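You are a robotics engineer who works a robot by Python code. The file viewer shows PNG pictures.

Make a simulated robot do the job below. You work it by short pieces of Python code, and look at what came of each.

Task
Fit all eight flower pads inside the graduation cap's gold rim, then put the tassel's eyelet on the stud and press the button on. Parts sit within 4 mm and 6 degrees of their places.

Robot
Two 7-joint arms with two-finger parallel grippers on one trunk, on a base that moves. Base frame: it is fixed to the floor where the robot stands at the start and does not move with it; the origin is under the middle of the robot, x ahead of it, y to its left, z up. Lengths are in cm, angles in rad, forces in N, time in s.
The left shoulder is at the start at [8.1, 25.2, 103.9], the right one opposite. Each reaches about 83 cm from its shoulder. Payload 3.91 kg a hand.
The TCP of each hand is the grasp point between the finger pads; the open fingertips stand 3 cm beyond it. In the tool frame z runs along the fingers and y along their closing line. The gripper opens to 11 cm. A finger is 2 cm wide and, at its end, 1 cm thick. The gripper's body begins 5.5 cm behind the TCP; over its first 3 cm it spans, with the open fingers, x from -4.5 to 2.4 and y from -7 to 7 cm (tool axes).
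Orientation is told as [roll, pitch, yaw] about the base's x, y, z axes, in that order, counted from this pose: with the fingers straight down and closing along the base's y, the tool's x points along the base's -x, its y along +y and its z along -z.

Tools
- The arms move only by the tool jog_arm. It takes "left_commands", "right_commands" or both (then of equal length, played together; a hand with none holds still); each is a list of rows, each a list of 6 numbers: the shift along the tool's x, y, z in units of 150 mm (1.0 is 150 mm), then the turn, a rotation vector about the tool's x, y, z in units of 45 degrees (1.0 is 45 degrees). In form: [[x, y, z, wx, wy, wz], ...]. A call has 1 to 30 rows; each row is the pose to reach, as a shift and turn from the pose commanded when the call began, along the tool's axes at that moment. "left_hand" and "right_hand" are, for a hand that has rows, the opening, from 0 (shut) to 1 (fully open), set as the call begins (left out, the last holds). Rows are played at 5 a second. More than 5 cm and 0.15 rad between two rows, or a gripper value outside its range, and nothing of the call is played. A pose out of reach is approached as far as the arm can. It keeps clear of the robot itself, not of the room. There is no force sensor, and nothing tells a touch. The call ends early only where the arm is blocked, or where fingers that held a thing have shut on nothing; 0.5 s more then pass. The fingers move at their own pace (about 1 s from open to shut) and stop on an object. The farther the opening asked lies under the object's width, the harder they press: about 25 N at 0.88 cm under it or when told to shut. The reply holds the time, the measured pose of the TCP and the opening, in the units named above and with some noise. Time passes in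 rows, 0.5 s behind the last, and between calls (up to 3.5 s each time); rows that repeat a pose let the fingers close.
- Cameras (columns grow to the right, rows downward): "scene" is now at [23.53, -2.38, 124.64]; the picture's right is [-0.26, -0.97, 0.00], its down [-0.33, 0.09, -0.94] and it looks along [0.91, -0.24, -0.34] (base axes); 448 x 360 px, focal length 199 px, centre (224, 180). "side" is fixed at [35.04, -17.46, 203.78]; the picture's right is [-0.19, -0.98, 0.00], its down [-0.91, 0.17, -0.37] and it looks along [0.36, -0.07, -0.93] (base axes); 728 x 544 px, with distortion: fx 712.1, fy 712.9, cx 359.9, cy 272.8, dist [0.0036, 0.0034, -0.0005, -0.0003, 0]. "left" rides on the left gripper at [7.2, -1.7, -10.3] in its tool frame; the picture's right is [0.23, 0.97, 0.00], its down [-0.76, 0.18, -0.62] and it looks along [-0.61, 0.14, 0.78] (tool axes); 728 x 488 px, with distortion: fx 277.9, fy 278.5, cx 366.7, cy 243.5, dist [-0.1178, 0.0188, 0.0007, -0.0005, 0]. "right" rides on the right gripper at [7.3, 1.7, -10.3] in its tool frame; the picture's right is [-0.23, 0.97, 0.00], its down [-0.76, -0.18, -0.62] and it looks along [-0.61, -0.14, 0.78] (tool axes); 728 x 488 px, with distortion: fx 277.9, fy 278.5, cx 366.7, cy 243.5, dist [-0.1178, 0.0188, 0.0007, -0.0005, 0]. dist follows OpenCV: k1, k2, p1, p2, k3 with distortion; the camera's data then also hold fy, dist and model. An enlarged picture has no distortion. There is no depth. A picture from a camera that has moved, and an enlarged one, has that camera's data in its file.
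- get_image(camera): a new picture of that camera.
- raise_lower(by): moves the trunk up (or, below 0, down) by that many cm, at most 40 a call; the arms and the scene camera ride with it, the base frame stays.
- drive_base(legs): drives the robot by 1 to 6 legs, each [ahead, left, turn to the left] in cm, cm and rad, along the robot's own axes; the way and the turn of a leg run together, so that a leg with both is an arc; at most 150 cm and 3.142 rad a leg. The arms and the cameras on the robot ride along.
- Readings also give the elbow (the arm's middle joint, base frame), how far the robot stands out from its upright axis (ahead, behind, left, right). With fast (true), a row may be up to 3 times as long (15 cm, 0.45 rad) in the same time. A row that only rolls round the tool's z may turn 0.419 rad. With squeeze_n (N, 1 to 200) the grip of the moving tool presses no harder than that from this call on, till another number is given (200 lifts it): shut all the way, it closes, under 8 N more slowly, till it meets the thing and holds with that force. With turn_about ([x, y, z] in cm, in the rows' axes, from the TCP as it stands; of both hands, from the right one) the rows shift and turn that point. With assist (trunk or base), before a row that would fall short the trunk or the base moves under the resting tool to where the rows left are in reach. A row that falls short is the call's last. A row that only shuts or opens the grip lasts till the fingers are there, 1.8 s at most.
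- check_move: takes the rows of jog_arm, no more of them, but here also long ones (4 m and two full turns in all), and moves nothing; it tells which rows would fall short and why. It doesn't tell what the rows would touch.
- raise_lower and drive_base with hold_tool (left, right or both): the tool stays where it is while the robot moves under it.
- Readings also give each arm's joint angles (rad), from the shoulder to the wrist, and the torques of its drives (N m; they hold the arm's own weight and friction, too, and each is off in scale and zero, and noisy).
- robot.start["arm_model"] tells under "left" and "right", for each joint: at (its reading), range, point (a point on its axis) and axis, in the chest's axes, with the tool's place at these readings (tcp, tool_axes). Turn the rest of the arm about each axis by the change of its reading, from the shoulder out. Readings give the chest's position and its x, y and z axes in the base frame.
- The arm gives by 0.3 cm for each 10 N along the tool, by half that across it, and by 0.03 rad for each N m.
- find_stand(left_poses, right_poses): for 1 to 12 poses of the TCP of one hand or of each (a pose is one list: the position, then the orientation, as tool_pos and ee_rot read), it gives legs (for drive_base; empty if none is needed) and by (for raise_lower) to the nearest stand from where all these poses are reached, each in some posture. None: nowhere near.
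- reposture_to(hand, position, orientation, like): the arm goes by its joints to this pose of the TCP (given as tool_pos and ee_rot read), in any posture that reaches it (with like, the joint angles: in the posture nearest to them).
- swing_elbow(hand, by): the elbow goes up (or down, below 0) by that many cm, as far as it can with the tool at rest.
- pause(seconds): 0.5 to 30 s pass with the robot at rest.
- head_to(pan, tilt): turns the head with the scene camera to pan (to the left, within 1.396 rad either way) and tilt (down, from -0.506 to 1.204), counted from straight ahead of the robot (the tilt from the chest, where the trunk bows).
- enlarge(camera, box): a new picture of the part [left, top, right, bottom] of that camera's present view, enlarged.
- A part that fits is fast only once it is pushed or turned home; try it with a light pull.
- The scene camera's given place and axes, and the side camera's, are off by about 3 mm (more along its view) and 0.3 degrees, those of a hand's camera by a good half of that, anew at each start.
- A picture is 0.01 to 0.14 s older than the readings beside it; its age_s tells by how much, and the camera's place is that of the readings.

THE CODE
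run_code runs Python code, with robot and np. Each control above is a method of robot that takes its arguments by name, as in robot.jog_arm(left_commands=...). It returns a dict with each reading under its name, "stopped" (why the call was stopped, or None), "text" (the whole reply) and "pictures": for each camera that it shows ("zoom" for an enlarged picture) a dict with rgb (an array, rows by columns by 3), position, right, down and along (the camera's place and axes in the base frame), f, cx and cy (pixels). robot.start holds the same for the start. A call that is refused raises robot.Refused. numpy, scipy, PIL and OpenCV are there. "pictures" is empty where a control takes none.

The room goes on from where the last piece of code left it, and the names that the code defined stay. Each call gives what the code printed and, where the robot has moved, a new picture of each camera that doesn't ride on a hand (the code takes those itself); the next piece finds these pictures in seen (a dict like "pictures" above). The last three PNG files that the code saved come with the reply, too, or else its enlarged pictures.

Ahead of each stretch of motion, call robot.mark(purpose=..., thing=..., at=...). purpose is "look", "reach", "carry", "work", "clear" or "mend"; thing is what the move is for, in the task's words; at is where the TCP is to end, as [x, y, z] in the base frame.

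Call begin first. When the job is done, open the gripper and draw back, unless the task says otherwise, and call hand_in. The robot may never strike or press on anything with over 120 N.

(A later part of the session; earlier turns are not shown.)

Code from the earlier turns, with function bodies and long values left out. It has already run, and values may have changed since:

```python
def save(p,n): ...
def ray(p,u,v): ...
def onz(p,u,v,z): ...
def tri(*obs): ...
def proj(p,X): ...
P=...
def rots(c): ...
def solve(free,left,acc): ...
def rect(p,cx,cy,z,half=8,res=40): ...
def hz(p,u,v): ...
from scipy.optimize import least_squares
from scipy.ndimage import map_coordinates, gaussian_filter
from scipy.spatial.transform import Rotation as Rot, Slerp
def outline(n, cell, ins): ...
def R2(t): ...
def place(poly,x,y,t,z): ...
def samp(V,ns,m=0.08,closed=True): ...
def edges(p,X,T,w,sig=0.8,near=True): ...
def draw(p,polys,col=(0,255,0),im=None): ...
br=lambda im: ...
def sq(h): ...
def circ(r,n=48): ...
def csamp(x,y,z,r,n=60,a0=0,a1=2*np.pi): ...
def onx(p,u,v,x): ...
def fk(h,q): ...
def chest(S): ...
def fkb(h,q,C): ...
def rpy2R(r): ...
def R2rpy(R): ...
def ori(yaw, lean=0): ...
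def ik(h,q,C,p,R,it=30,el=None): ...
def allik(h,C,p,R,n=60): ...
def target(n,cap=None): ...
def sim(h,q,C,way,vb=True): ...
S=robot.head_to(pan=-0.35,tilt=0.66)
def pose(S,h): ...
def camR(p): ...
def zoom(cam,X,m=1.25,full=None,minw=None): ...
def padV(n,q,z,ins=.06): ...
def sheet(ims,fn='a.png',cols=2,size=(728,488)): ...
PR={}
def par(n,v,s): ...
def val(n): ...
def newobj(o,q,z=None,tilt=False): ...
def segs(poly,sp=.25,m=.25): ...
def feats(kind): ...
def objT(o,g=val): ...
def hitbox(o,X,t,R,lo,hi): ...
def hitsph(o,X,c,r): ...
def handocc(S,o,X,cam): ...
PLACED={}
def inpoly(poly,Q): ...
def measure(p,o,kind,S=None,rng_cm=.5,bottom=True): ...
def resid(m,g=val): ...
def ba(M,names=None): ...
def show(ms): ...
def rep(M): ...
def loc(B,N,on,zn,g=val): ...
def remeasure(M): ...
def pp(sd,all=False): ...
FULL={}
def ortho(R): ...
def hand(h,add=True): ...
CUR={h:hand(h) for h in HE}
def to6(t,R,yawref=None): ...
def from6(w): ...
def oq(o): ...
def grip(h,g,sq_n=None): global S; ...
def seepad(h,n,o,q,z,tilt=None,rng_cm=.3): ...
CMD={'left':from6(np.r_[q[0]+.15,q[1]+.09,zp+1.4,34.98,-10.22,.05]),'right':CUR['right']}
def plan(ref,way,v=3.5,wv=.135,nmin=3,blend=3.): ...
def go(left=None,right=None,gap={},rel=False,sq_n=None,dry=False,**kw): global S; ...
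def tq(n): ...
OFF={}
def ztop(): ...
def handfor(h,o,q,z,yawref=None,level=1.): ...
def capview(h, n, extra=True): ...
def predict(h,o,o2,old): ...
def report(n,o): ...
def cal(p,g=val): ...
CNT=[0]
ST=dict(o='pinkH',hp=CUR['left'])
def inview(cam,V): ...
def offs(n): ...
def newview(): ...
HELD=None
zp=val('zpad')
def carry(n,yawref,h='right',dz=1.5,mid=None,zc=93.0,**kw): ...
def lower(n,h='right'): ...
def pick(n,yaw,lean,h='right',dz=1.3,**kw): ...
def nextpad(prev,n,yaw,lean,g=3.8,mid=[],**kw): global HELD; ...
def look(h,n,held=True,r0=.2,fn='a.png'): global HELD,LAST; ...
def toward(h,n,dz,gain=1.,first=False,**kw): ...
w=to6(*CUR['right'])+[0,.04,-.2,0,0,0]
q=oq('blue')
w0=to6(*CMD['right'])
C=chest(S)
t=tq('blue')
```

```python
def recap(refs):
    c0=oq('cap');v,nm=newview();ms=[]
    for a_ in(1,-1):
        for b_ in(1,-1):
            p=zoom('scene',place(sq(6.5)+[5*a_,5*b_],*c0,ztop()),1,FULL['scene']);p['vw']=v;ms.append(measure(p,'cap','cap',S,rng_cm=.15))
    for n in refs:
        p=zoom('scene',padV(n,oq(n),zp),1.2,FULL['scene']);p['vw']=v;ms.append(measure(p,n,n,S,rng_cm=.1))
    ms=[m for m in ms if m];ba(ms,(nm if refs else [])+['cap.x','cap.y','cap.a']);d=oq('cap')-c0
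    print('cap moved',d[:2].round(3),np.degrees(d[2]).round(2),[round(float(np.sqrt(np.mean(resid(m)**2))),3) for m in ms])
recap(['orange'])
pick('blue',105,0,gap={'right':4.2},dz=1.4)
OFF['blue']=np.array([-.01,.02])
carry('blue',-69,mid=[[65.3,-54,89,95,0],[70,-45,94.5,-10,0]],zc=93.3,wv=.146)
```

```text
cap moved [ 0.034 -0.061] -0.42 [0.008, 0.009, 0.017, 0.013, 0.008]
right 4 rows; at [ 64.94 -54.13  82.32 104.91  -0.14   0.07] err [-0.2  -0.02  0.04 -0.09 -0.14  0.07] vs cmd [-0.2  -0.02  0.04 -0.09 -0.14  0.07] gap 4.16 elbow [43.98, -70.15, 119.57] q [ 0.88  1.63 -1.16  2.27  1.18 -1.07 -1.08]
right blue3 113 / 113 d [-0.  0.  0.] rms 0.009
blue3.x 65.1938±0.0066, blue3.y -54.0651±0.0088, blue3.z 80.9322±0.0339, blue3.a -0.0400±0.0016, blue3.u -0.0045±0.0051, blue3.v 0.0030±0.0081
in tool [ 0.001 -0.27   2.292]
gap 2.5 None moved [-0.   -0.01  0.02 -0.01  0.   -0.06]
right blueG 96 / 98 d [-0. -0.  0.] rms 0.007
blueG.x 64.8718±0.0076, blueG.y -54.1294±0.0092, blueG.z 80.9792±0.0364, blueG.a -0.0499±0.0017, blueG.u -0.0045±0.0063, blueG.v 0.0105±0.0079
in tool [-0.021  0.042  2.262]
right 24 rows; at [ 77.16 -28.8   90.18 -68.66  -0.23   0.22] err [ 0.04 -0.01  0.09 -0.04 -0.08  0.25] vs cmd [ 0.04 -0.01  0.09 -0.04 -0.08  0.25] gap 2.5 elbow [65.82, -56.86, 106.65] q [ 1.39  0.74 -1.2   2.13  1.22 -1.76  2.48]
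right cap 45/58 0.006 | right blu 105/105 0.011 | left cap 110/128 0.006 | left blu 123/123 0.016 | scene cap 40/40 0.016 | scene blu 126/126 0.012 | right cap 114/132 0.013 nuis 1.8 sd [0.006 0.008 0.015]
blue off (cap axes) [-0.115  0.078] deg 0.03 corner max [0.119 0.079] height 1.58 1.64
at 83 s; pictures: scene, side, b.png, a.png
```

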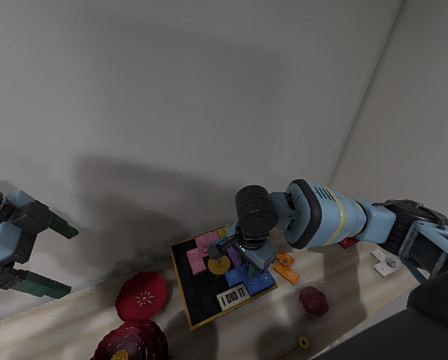

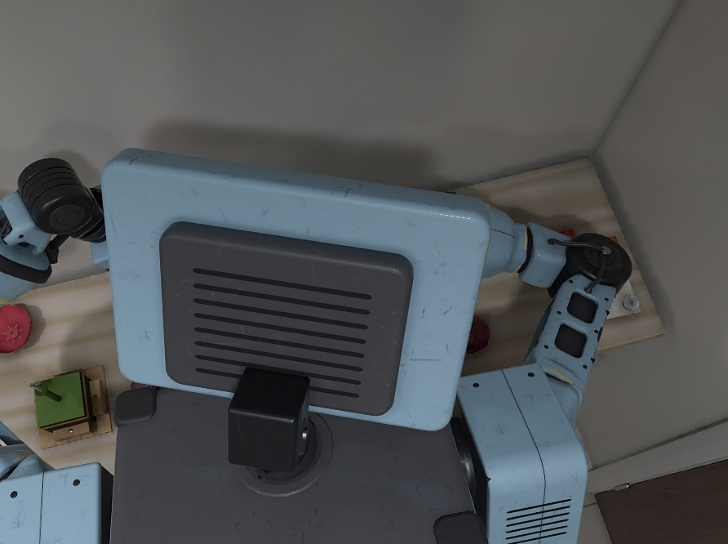

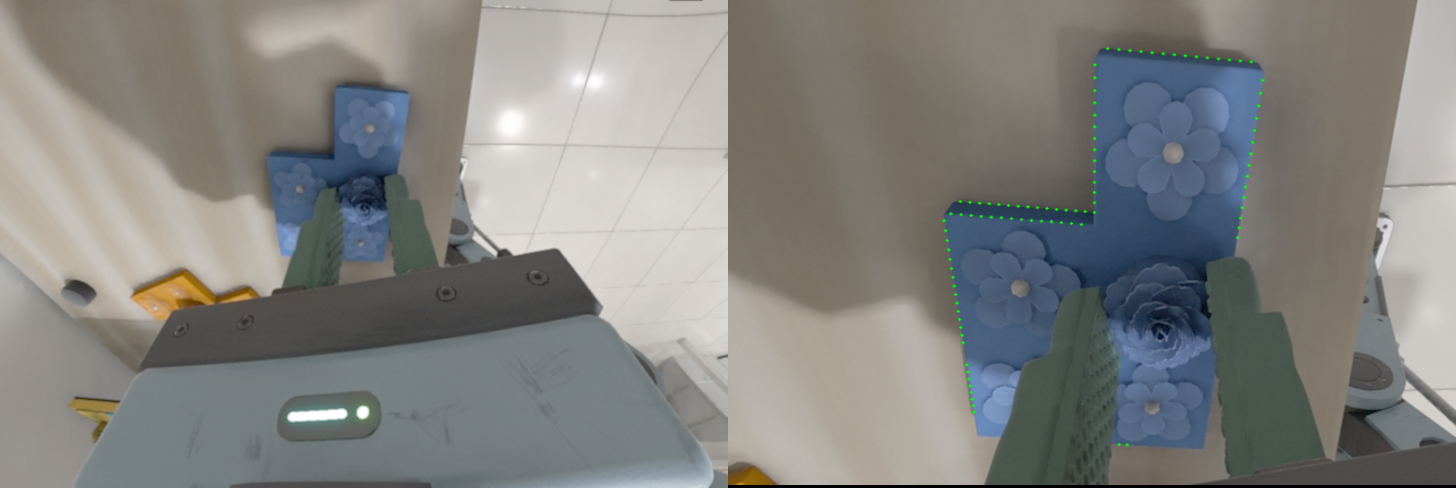

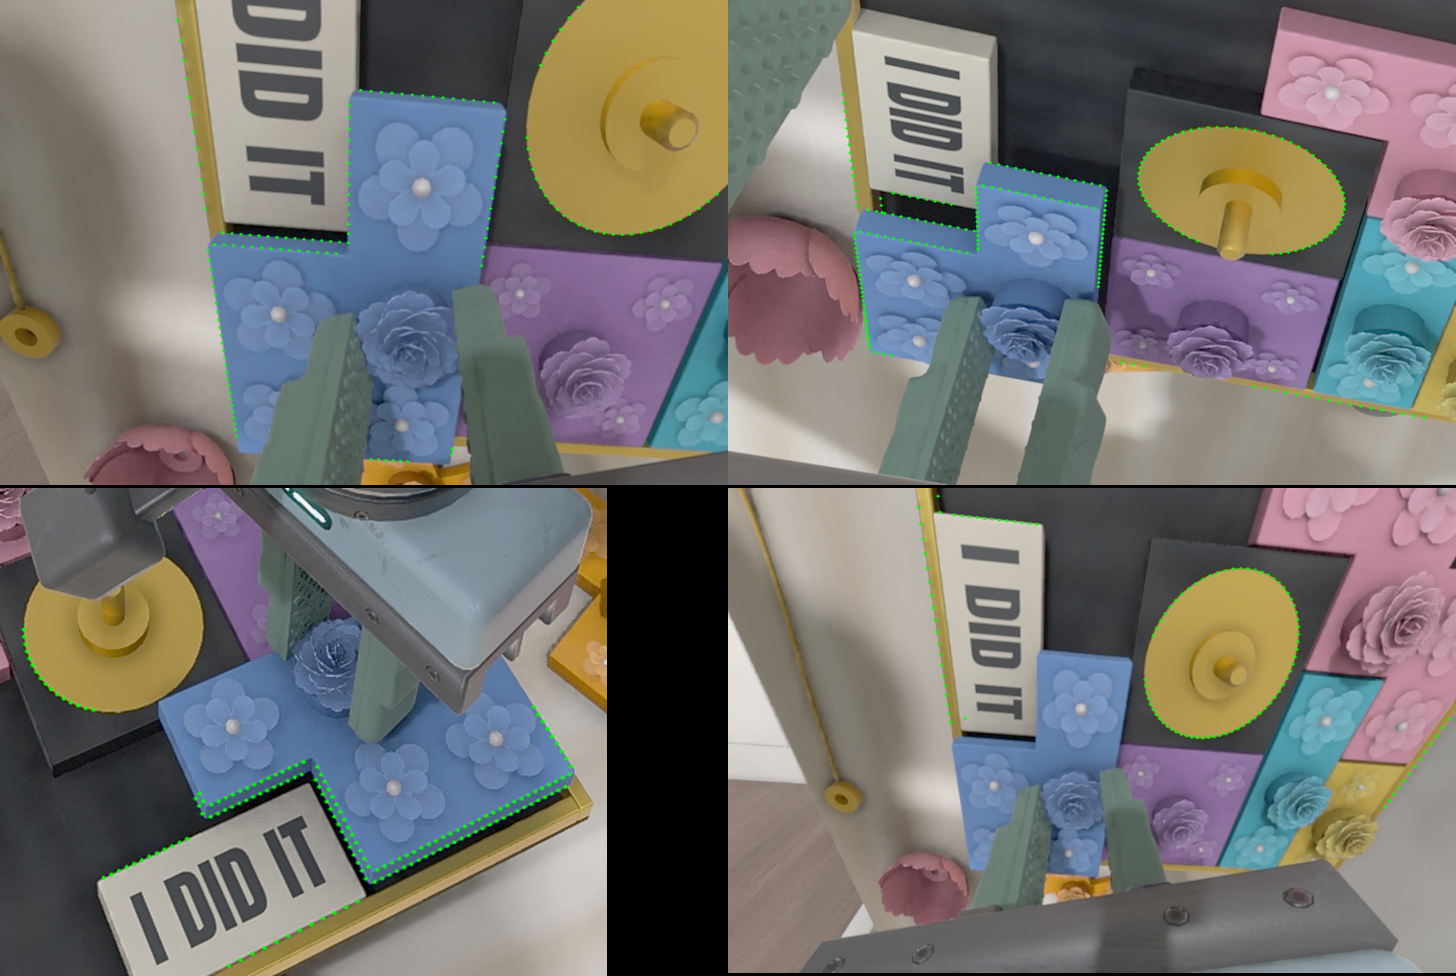

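```python
OFF['blue']=np.array([0,.02]);toward('right','blue',.8,1.,v=1);e=look('right','blue',r0=0)
```

```text
right 3 rows; at [ 77.2  -28.87  89.34 -68.52  -0.12   0.07] err [-0.09 -0.01 -0.01  0.16  0.06  0.11] vs cmd [-0.05 -0.02  0.08  0.13 -0.02  0.35] gap 2.5 elbow [65.75, -57.19, 106.22] q [ 1.37  0.74 -1.21  2.12  1.2  -1.75  2.47]
right cap 48/60 0.006 | right blu 89/116 0.016 | left cap 95/111 0.009 | left blu 110/125 0.063 | scene cap 37/37 0.021 | scene blu 112/129 0.032 | right cap 113/131 0.010 nuis 1.4 sd [0.007 0.008 0.016]
blue off (cap axes) [-0.281  0.073] deg 0.09 corner max [0.29  0.075] height 0.74 0.77
at 84 s; pictures: scene, side, a.png
```

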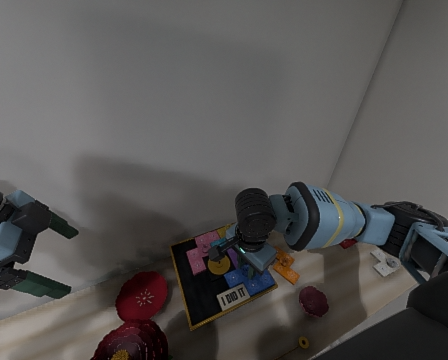

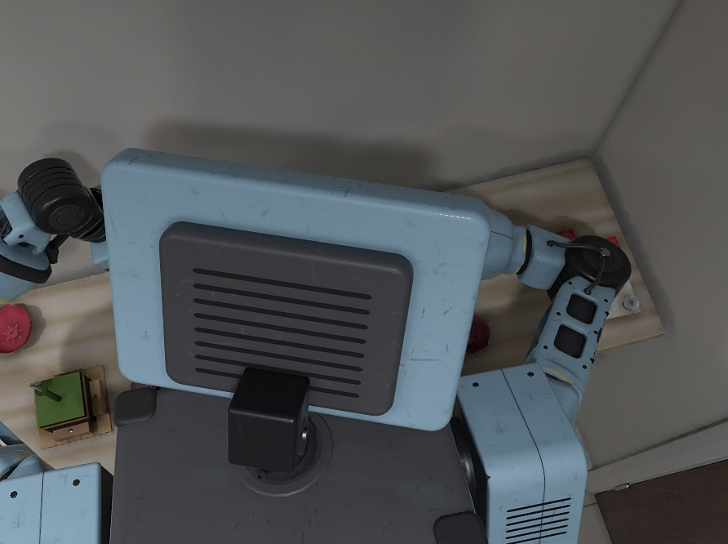

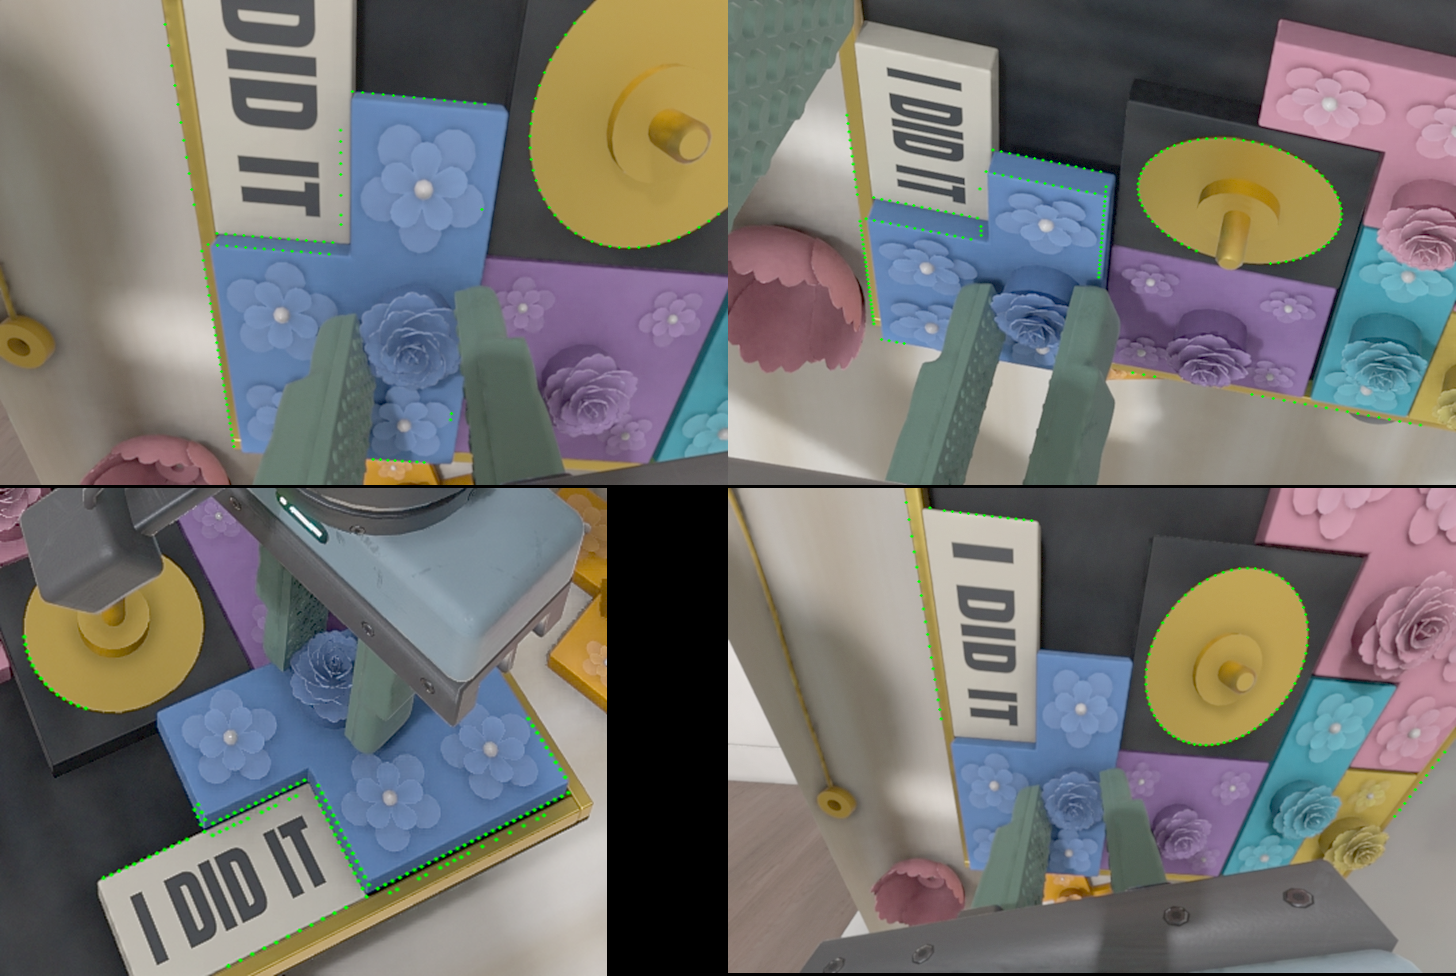

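```python
def setobj(o,t,R,st=.01):
    z=R[:,2];uv=np.array([-z[1],z[0]]);Rz=Rot.from_rotvec([*uv,0]).as_matrix().T@R
    newobj(o,[t[0],t[1],np.arctan2(Rz[1,0],Rz[0,0])],t[2],True);par(o+'.u',uv[0],st);par(o+'.v',uv[1],st)
def incam(p,o): pc=cal(p);t,R=objT(o);Rc=camR(pc);return Rc.T@(t-pc['position']),Rc.T@R
def look(h,n,held=True,r0=0,fn='a.png'):
    global HELD,LAST
    CNT[0]+=1;o=f'{n}_{CNT[0]}'
    def ride(p): pc=cal(p);Rc=camR(pc);setobj(o,pc['position']+Rc@ST['inc'][0],Rc@ST['inc'][1])
    if held:ride(FULL[h])
    else:setobj(o,*objT(ST['o']));par(o+'.z',ztop(),.1);par(o+'.u',0,.01);par(o+'.v',0,.01)
    ST.update(o=o,hp=CUR[h]);HELD=(n,o)
    names=[o+'.'+k for k in'xyzauv'];ps=[]
    V0=np.vstack([padV(n,tq(n),ztop(),-.9),padV(n,oq(o),val(o+'.z'),-.3)]);V=np.vstack([V0,place(circ(3.3,8),*oq('cap'),ztop())])
    for cam in ([h,'left','scene'] if held else ['left','scene']):
        p=zoom(cam,V0 if cam==h else V,1.03 if cam==h else 1.15,full=FULL[cam]);p['vw'],nm=newview();names+=nm;ps.append(p)
    wide=[]
    if held:
        p=robot.enlarge(camera=h,box=[130,0,620,328])['pictures']['zoom'];p['cam']=h;p['vw']=ps[0]['vw'];wide=[p]
    good=lambda m:bool(m) and m['n']>.55*m['tot']
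    mc=[measure(p,'cap','cap',S,rng_cm=.2) for p in (ps[1:]+wide if held else ps)];ba([m for m in mc if good(m)],names[6:])
    if held:ride(ps[0])
    bt=held and val(o+'.z')>ztop()+.95
    m0=measure(ps[0],o,n,S,rng_cm=r0,bottom=bt)
    if m0:ba([m0],names[:6])
    for _ in range(2):
        ms=[[m for m in(measure(p,'cap','cap',S,rng_cm=0),measure(p,o,n,S,rng_cm=0,bottom=bt)) if good(m)] for p in ps]+[[m for m in[measure(p,'cap','cap',S,rng_cm=0)] if good(m)] for p in wide]
        fl=[m for a in ms for m in a];sd=ba(fl,names)
    print(' | '.join(f"{m['p']['cam']} {m['o'][:3]} {m['n']}/{m['tot']} {np.sqrt(np.mean(resid(m)**2)):.3f}" for m in fl),'nuis',np.round(max(abs(val(k))/PR[k][2] for k in names[6:]),1),'sd',np.round([sd[k] for k in names[:3]],3))
    report(n,o);LAST=fl;sheet([show(a) for a in ms if a],fn);e=max(np.sqrt(np.mean(resid(m)**2)) for m in fl)
    if held:
        k=incam(ps[0],o);print('slip in hand',(k[0]-ST['inc'][0]).round(3))
        if e<.03 and bt:ST['inc']=k
    return e
_pick=pick
def pick(n,*a,**k): _pick(n,*a,**k);ST['inc']=incam(FULL['right'],n+'G')
ST['inc']=incam(LAST[0]['p'],ST['o']);look('right','blue',r0=.35);ST['inc']=incam(LAST[0]['p'],ST['o'])
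```

```text
right cap 48/60 0.006 | right blu 80/80 0.019 | left cap 96/112 0.005 | left blu 73/73 0.008 | scene cap 42/42 0.014 | scene blu 66/66 0.011 | right cap 113/131 0.010 nuis 1.4 sd [0.006 0.011 0.015]
blue off (cap axes) [-0.038  0.087] deg 0.13 corner max [0.051 0.091] height 0.77 0.82
slip in hand [ 0.241  0.035 -0.032]
at 84 s; pictures: a.png
```

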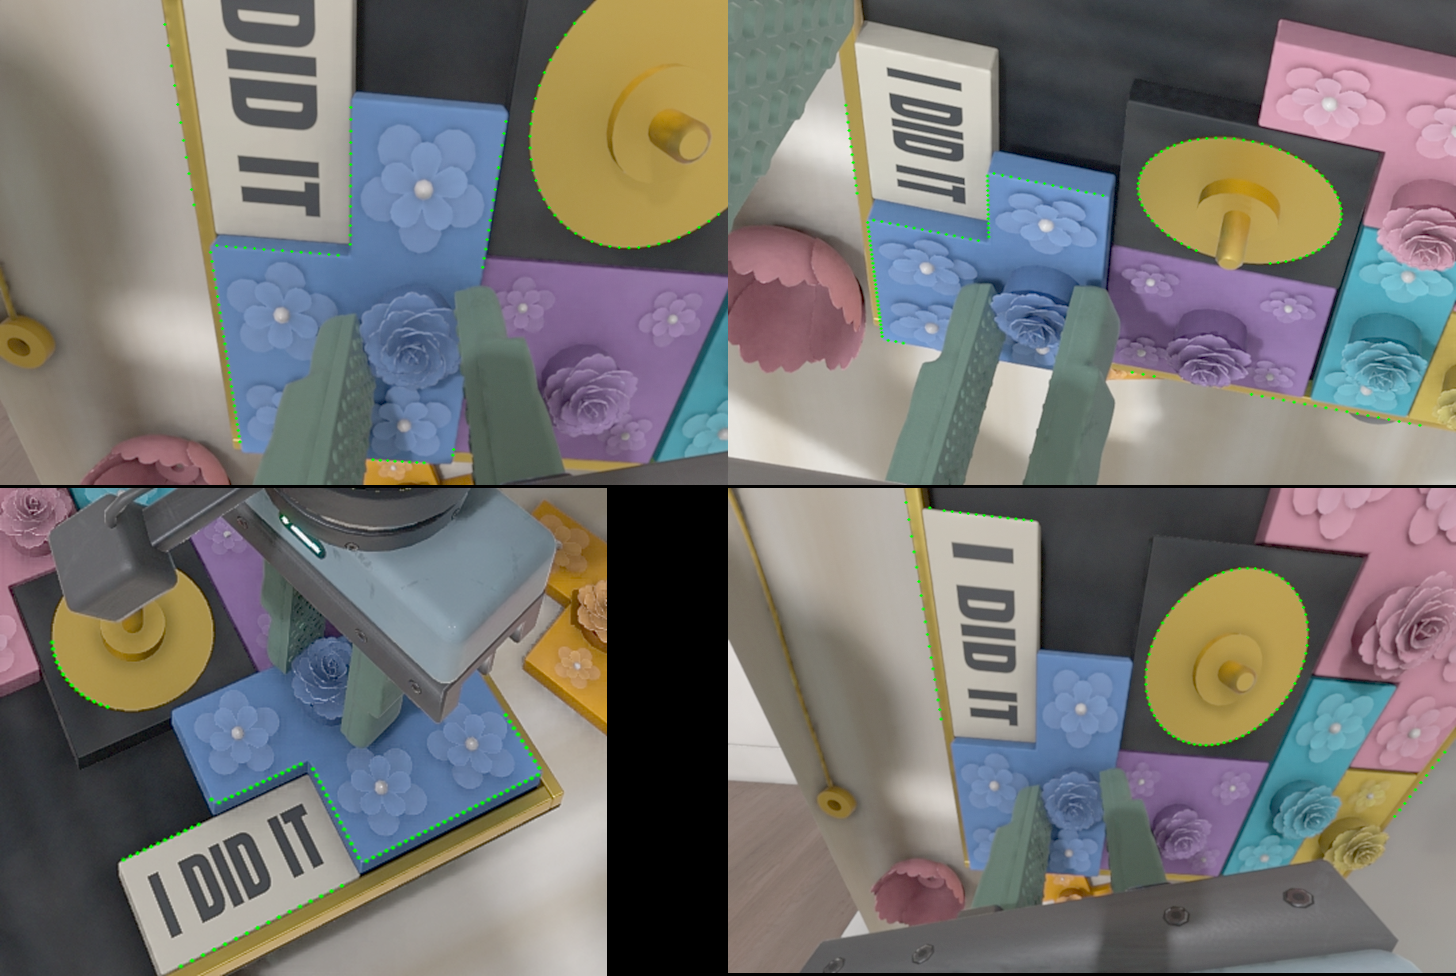

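```python
def ease(n):
    toward('right',n,.45,.9,True,v=.3);e=look('right',n)
    o,lo,hi=offs(n)
    if e>.035 or hi>.68:return False
    toward('right',n,.03,.8,True,v=.5);e=look('right',n)
    return e<.04 and offs(n)[2]<.25
print(ease('blue'))
```

```text
right 4 rows; at [ 77.23 -28.75  89.02 -68.49   0.23  -0.31] err [-0.01  0.2   0.03  0.11  0.35 -0.38] vs cmd [-0.06  0.18  0.11  0.24  0.33 -0.03] gap 2.5 elbow [65.69, -57.35, 106.2] q [ 1.37  0.74 -1.22  2.11  1.2  -1.74  2.46]
right cap 46/57 0.006 | right blu 85/85 0.026 | left cap 93/108 0.005 | left blu 74/74 0.007 | scene cap 41/41 0.014 | scene blu 68/68 0.011 | right cap 112/129 0.010 nuis 1.3 sd [0.006 0.011 0.015]
blue off (cap axes) [-0.051  0.059] deg 0.15 corner max [0.065 0.063] height 0.39 0.44
slip in hand [-0.003  0.003 -0.001]
right 3 rows; at [ 77.42 -28.92  88.58 -68.46   0.29  -0.36] err [ 0.15 -0.12 -0.06  0.11  0.06 -0.05] vs cmd [ 0.08  0.06  0.05  0.34  0.39 -0.08] gap 2.5 elbow [65.45, -57.11, 105.92] q [ 1.36  0.74 -1.22  2.1   1.2  -1.74  2.45]
right cap 70/81 0.007 | right blu 92/93 0.012 | left cap 110/124 0.007 | left blu 76/76 0.006 | scene cap 51/51 0.015 | scene blu 70/70 0.013 | right cap 134/151 0.010 nuis 1.8 sd [0.005 0.009 0.014]
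blue off (cap axes) [ 0.077 -0.024] deg 0.06 corner max [0.083 0.03 ] height 0.09 0.16
slip in hand [-0.001  0.007  0.001]
True
at 86 s; pictures: scene, side, a.png
```

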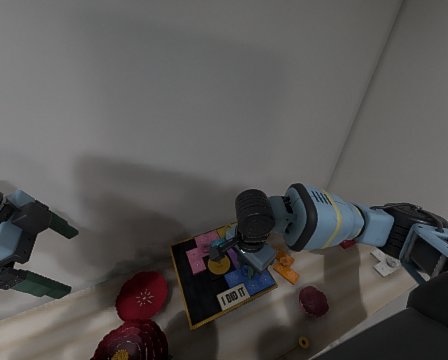

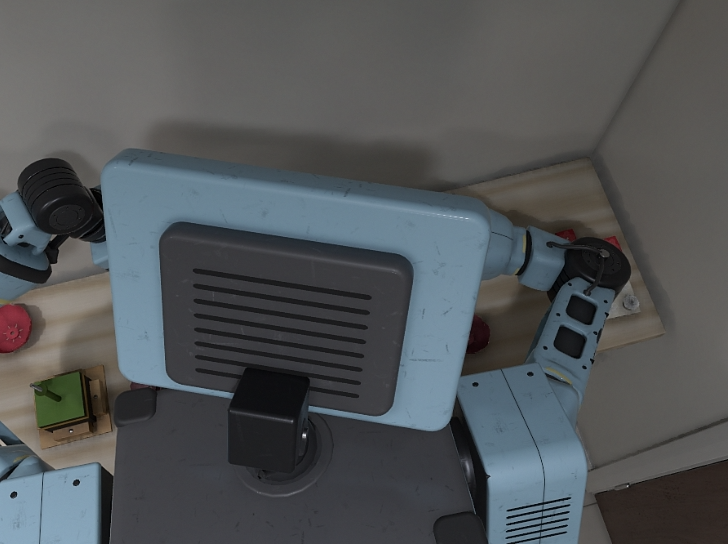

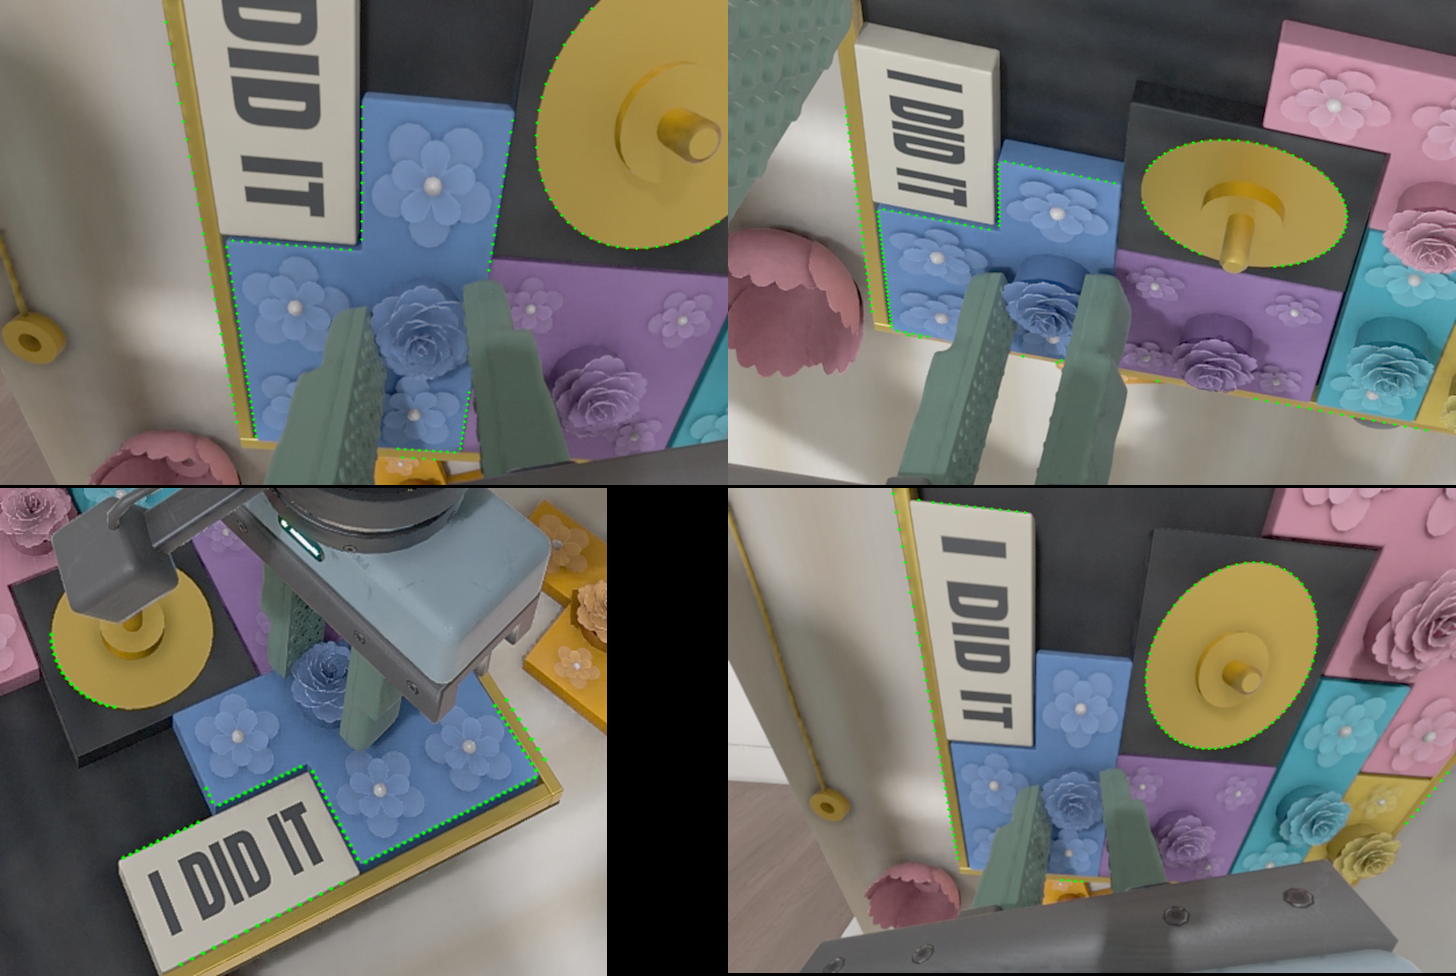

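```python
nextpad('blue','red',12,0,g=3.7,mid=[[78,-52,94,-15,0]]);recap(['orange'])
```

```text
gap 3.71 None moved [ 0.04 -0.05  0.01 -0.49 -0.17  0.05]
right 17 rows; at [ 78.38 -70.03  84.88  11.66   0.01   0.01] err [-0.28 -0.19  0.1  -0.34  0.01  0.01] vs cmd [-0.28 -0.19  0.1  -0.34  0.01  0.01] gap 3.71 elbow [48.98, -69.36, 115.43] q [ 1.23  1.43 -1.17  1.51  1.49 -1.27 -0.13]
[51.3, 28.0, 55.6, 65.0]
left cap 127/140 0.009 | left blu 94/94 0.014 | scene cap 130/130 0.014 | scene blu 115/115 0.023 nuis 1.4 sd [0.008 0.013 0.014]
blue off (cap axes) [0.084 0.04 ] deg 0.13 corner max [0.096 0.044] height -0.02 0.1
right red2 130 / 130 d [ 0.  0. -0.] rms 0.004
red2.x 78.5813±0.0099, red2.y -69.7847±0.0243, red2.z 80.8116±0.0252, red2.a 0.0881±0.0042, red2.u 0.0013±0.0124, red2.v -0.0040±0.0086
in tool [-0.239  0.195  4.973]
[ 78.66397845 -69.83497316   0.09008599]
cap moved [ 0.058 -0.002] 0.13 [0.009, 0.009, 0.017, 0.014, 0.008]
at 91 s; pictures: scene, side, a.png, b.png
```

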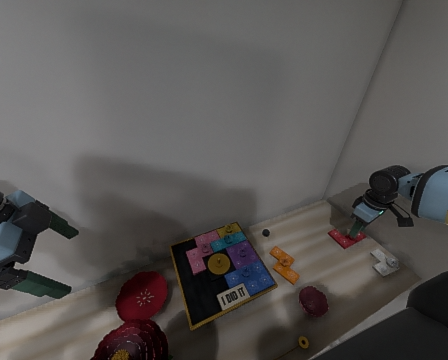

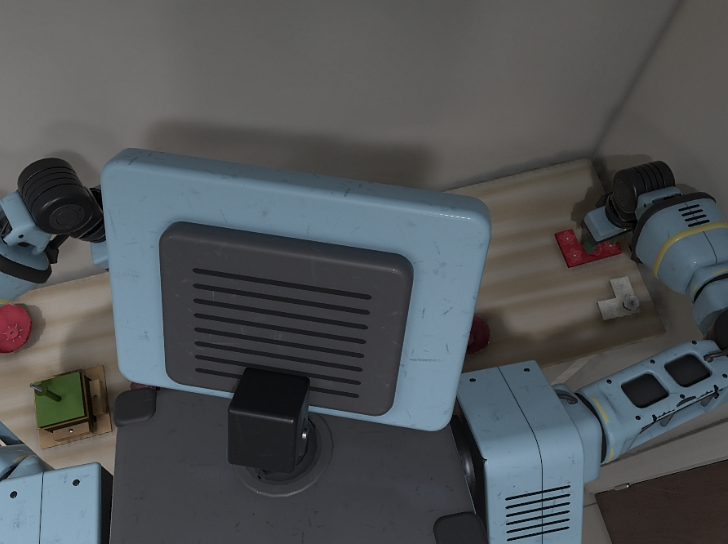

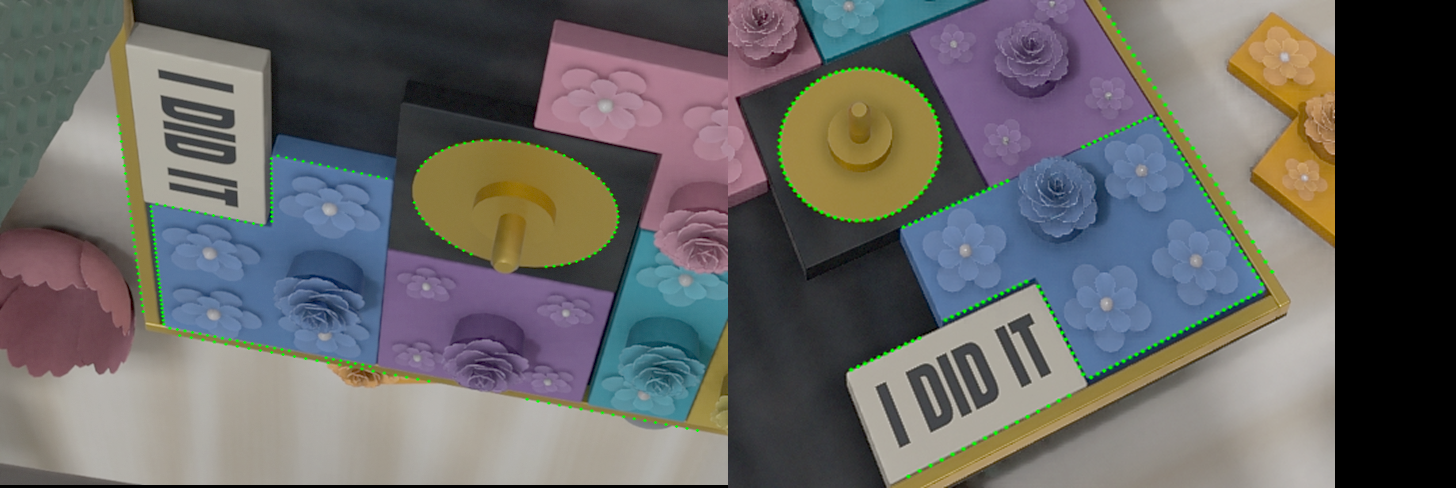

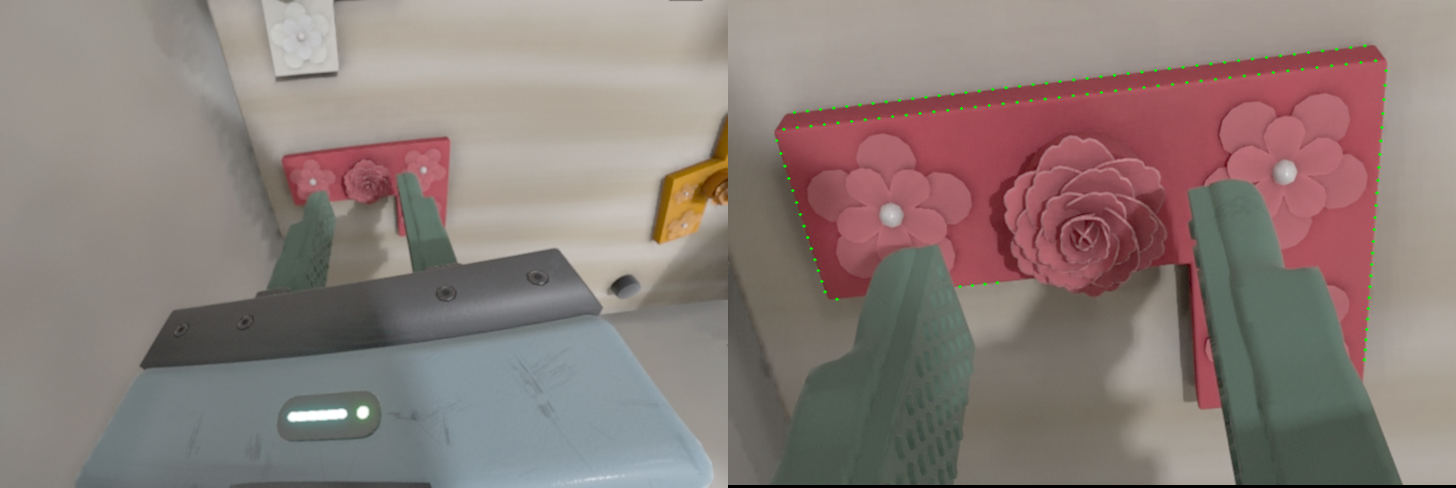

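```python
pick('red',12,0,gap={'right':4.2},dz=1.25,rel=True)
OFF['red']=np.array([-.015,-.01])
carry('red',-80,mid=[[78.8,-69,90,10,0],[82,-45,94,-35,0]],zc=93.6)
```

```text
right 4 rows; at [ 78.83 -69.69  82.06  12.2   -0.11  -0.05] err [ 0.25  0.09 -0.07  0.2  -0.11 -0.05] vs cmd [-0.03 -0.1   0.02 -0.14 -0.1  -0.03] gap 4.2 elbow [49.88, -69.27, 114.01] q [ 1.19  1.39 -1.18  1.48  1.47 -1.22 -0.13]
right red3 110 / 110 d [-0. -0.  0.] rms 0.006
red3.x 78.7918±0.0114, red3.y -69.7956±0.0380, red3.z 80.7614±0.0320, red3.a 0.0885±0.0077, red3.u 0.0027±0.0200, red3.v -0.0131±0.0092
in tool [ 0.078 -0.093  2.203]
gap 2.53 None moved [-0.02 -0.    0.01 -0.   -0.01 -0.06]
right redG 127 / 127 d [ 0.  0. -0.] rms 0.005
redG.x 78.7796±0.0100, redG.y -69.6256±0.0258, redG.z 80.7622±0.0216, redG.a 0.0835±0.0044, redG.u 0.0009±0.0111, redG.v -0.0083±0.0086
in tool [0.031 0.076 2.216]
right 21 rows; at [ 86.98 -13.59  90.02 -78.64   0.17  -0.22] err [-0.03  0.22  0.02  0.21  0.27 -0.11] vs cmd [-0.03  0.22  0.02  0.21  0.27 -0.11] gap 2.53 elbow [73.8, -41.08, 108.34] q [ 1.56  0.22 -1.32  1.51  1.21 -1.7   2.59]
right red 120/130 0.083 | left cap 90/90 0.005 | left red 124/140 0.017 | scene cap 85/94 0.009 | scene red 57/66 0.020 | right cap 73/78 0.014 nuis 2.3 sd [0.018 0.013 0.017]
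red off (cap axes) [-0.394  0.561] deg 0.25 corner max [0.402 0.584] height 1.85 1.87
slip in hand [-0.17  -0.066 -0.526]
at 97 s; pictures: scene, side, b.png, a.png
```

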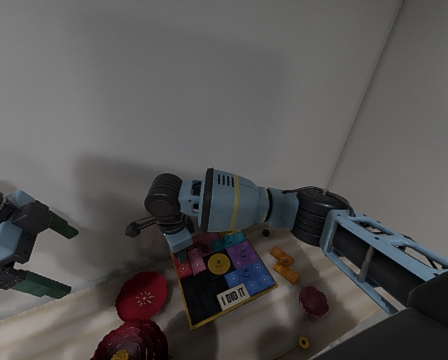

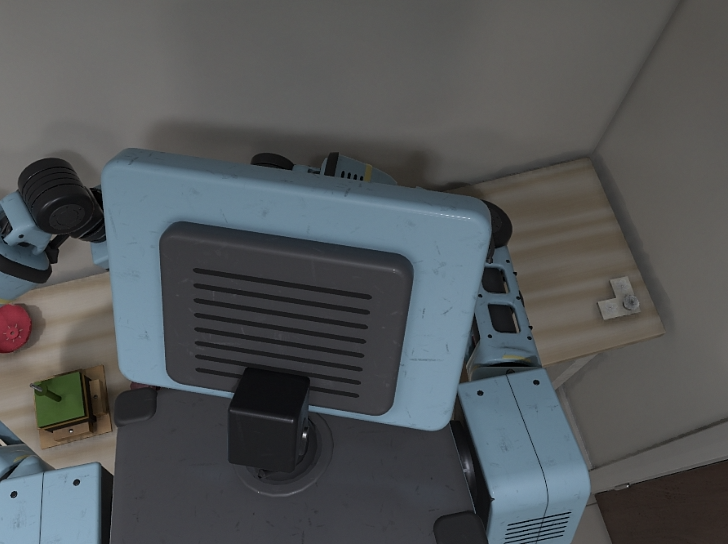

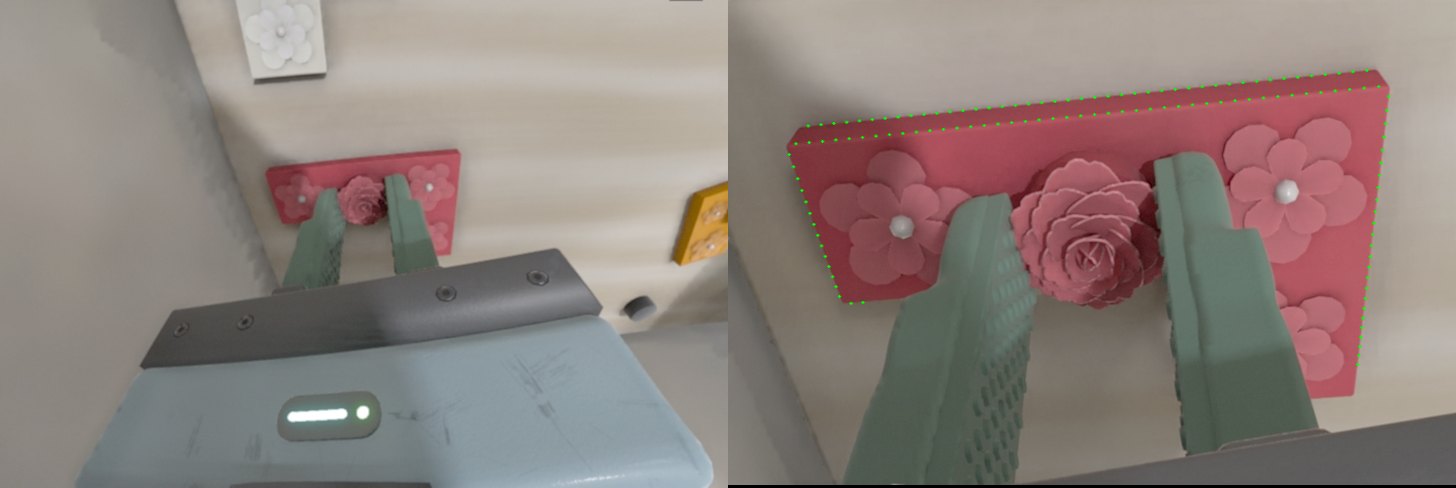

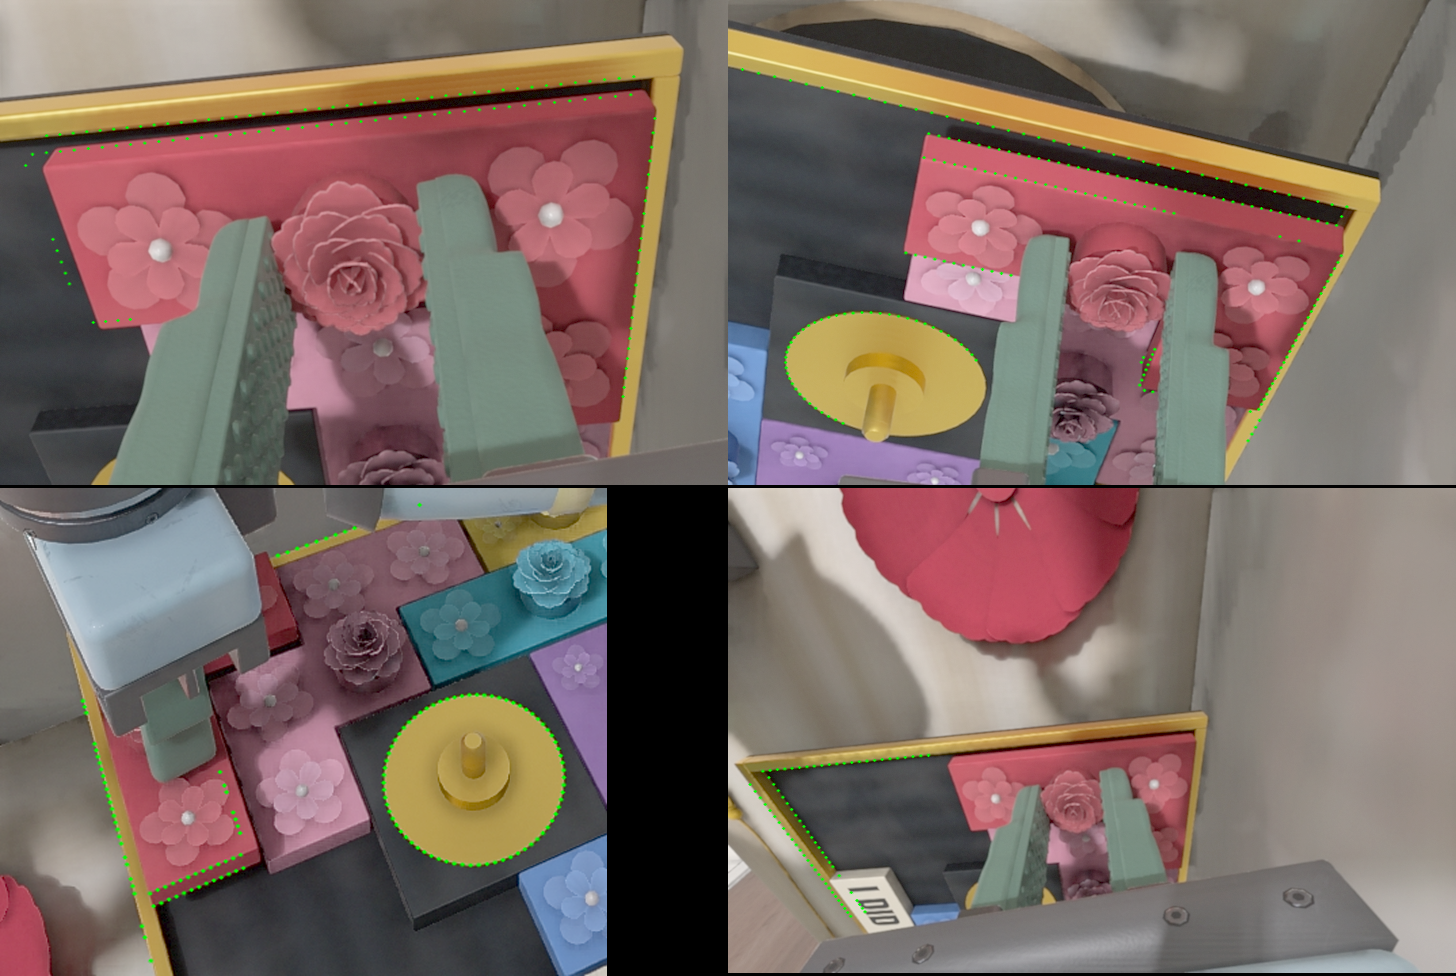

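```python
def measure(p,o,kind,S=None,rng_cm=.5,bottom=True):
    if '_g' not in p: p['_g']=gaussian_filter(np.sqrt(p['rgb'].astype(float)+4)*16,(.8,.8,0))
    pc=cal(p);t,R=objT(o);cp=pc['position'];F=[];ppc=p['f']/((t-cp)@pc['along']);H,W=p['rgb'].shape[:2]
    for B,N,on,zn,rule,sg in feats(kind):
        if zn=='ph' and not bottom:continue
        Xl=loc(B,N,on,zn);X=Xl@R.T+t;cl=(cp-t)@R;d=cl-Xl;fc=sg*(d[:,:2]*N).sum(1)/d[:,2]
        k={0:fc*0==0,-1:fc<-.01,1:fc>.12,2:fc>.2}[rule]
        if S is not None:k&=~handocc(S,cp,X,p['cam'])
        if kind in P:
            k&=~hitsph(cp,X,t+R@[0,0,1.2],1.75)
            if zn=='ph':k&=~inpoly(outline(kind,3.6,.03),(Xl+d*(.8/d[:,2:]))[:,:2])
        else: k&=~hitsph(cp,X,t+[0,0,1.6],1.0)
        for n,q in PLACED.items():
            if n!=kind:k&=~hitsph(cp,X,np.r_[q[:2],val('cap.z')+1.2],1.75)
            if zn=='fz':k&=~inpoly(place(outline(n,3.6,-.6),*q[:3],0)[:,:2],X[:,:2])
        if zn=='fz':k&=~((Xl[:,0]<-10)&(abs(Xl[:,1])<4.4))
        if kind=='cap' and HELD:
            n,ho=HELD;th,Rh=objT(ho)
            for zz in(th[2],th[2]-.8):
                Q=cp+(X-cp)*((np.maximum(zz,X[:,2])-cp[2])/(X[:,2]-cp[2]))[:,None]
                k&=~inpoly(outline(n,3.6,-.18),((Q-th)@Rh)[:,:2])
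            k&=~hitsph(cp,X,th+[0,0,1.2],1.75)
        uv=proj(pc,X);k&=(uv[:,0]>5)&(uv[:,0]<W-6)&(uv[:,1]>5)&(uv[:,1]<H-6)&((X-cp)@pc['along']>1)
        if k.any():F.append((B[k],N[k],on,zn))
    if not F:return None
    Xl=np.vstack([loc(*f) for f in F]);Tl=np.vstack([np.c_[-f[1][:,1],f[1][:,0],0*f[1][:,0]] for f in F])
    if len(Xl)<15:return None
    def XT(d):
        Q=Rot.from_rotvec(d[3:]).as_matrix()@R;return Xl@Q.T+t+d[:3],Tl@Q.T
    best=(-1,[0,0])
    if rng_cm>0:
        G=gaussian_filter(p['_g'],(max(1,ppc*.04),max(1,ppc*.04),0));gy,gx=np.gradient(G,axis=(0,1))
        X,T=XT(np.zeros(6));uv=proj(pc,X);tt=proj(pc,X+T*.02)-uv;tt/=np.linalg.norm(tt,axis=1)[:,None]
        for dx in np.arange(-rng_cm,rng_cm+.01,.05):
            for dy in np.arange(-rng_cm,rng_cm+.01,.05):
                u=proj(pc,X+[dx,dy,0]).round().astype(int);i=np.clip(u[:,1],0,H-1);j=np.clip(u[:,0],0,W-1)
                s=np.sqrt(np.linalg.norm(gx[i,j]*tt[:,1:]-gy[i,j]*tt[:,:1],axis=1)).sum()
                if s>best[0]:best=(s,[dx,dy])
    d=np.r_[best[1],0,0,0,0].astype(float)
    for w in(.16,.1,.06,.05) if rng_cm>0 else (.1,.06,.05):
        e,nn,g=edges(pc,*XT(d),max(2,round(w*ppc)));ok=g>1.5
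        r=least_squares(lambda d:np.r_[((proj(pc,XT(d)[0])-e)*nn).sum(1)[ok]/ppc/.015,d[2]/.1,d[3:5]/.01,d[:2]/.5],d+1e-3,loss='cauchy');d=r.x
    res=((proj(pc,XT(d)[0])-e)*nn).sum(1)/ppc;ok&=abs(res)<.05
    out=[];i=0
    for B,N,on,zn in F:
        k=ok[i:i+len(B)]
        if k.any():out.append((B[k],N[k],on,zn,e[i:i+len(B)][k],nn[i:i+len(B)][k]))
        i+=len(B)
    return dict(p=p,o=o,F=out,ppc=ppc,d=d,n=int(ok.sum()),tot=len(ok)) if out else None
def carry(n,yawref,h='right',dz=1.5,mid=None,zc=93.0,**kw):
    w=handfor(h,ST['o'],tq(n),ztop()+dz,yawref);w0=to6(*CMD[h])
    robot.mark(purpose='carry',thing=n+' flower pad',at=list(from6(w)[0]-[0,0,dz]))
    go(**{h:(mid or [[w0[0],w0[1],zc-4,*w0[3:]]])+[[w[0],w[1],zc,*w[3:]],w]},blend=4,**kw)
    return look(h,n)
look('right','red')
```

```text
right cap 21/21 0.005 | right red 120/128 0.010 | left cap 91/91 0.006 | left red 119/135 0.015 | scene cap 110/117 0.015 | scene red 34/53 0.018 | right cap 87/87 0.010 nuis 1.9 sd [0.011 0.008 0.013]
red off (cap axes) [-0.199  0.177] deg 0.03 corner max [0.2  0.18] height 1.41 1.54
slip in hand [ 0.012 -0.007 -0.016]
at 97 s; pictures: a.png
```

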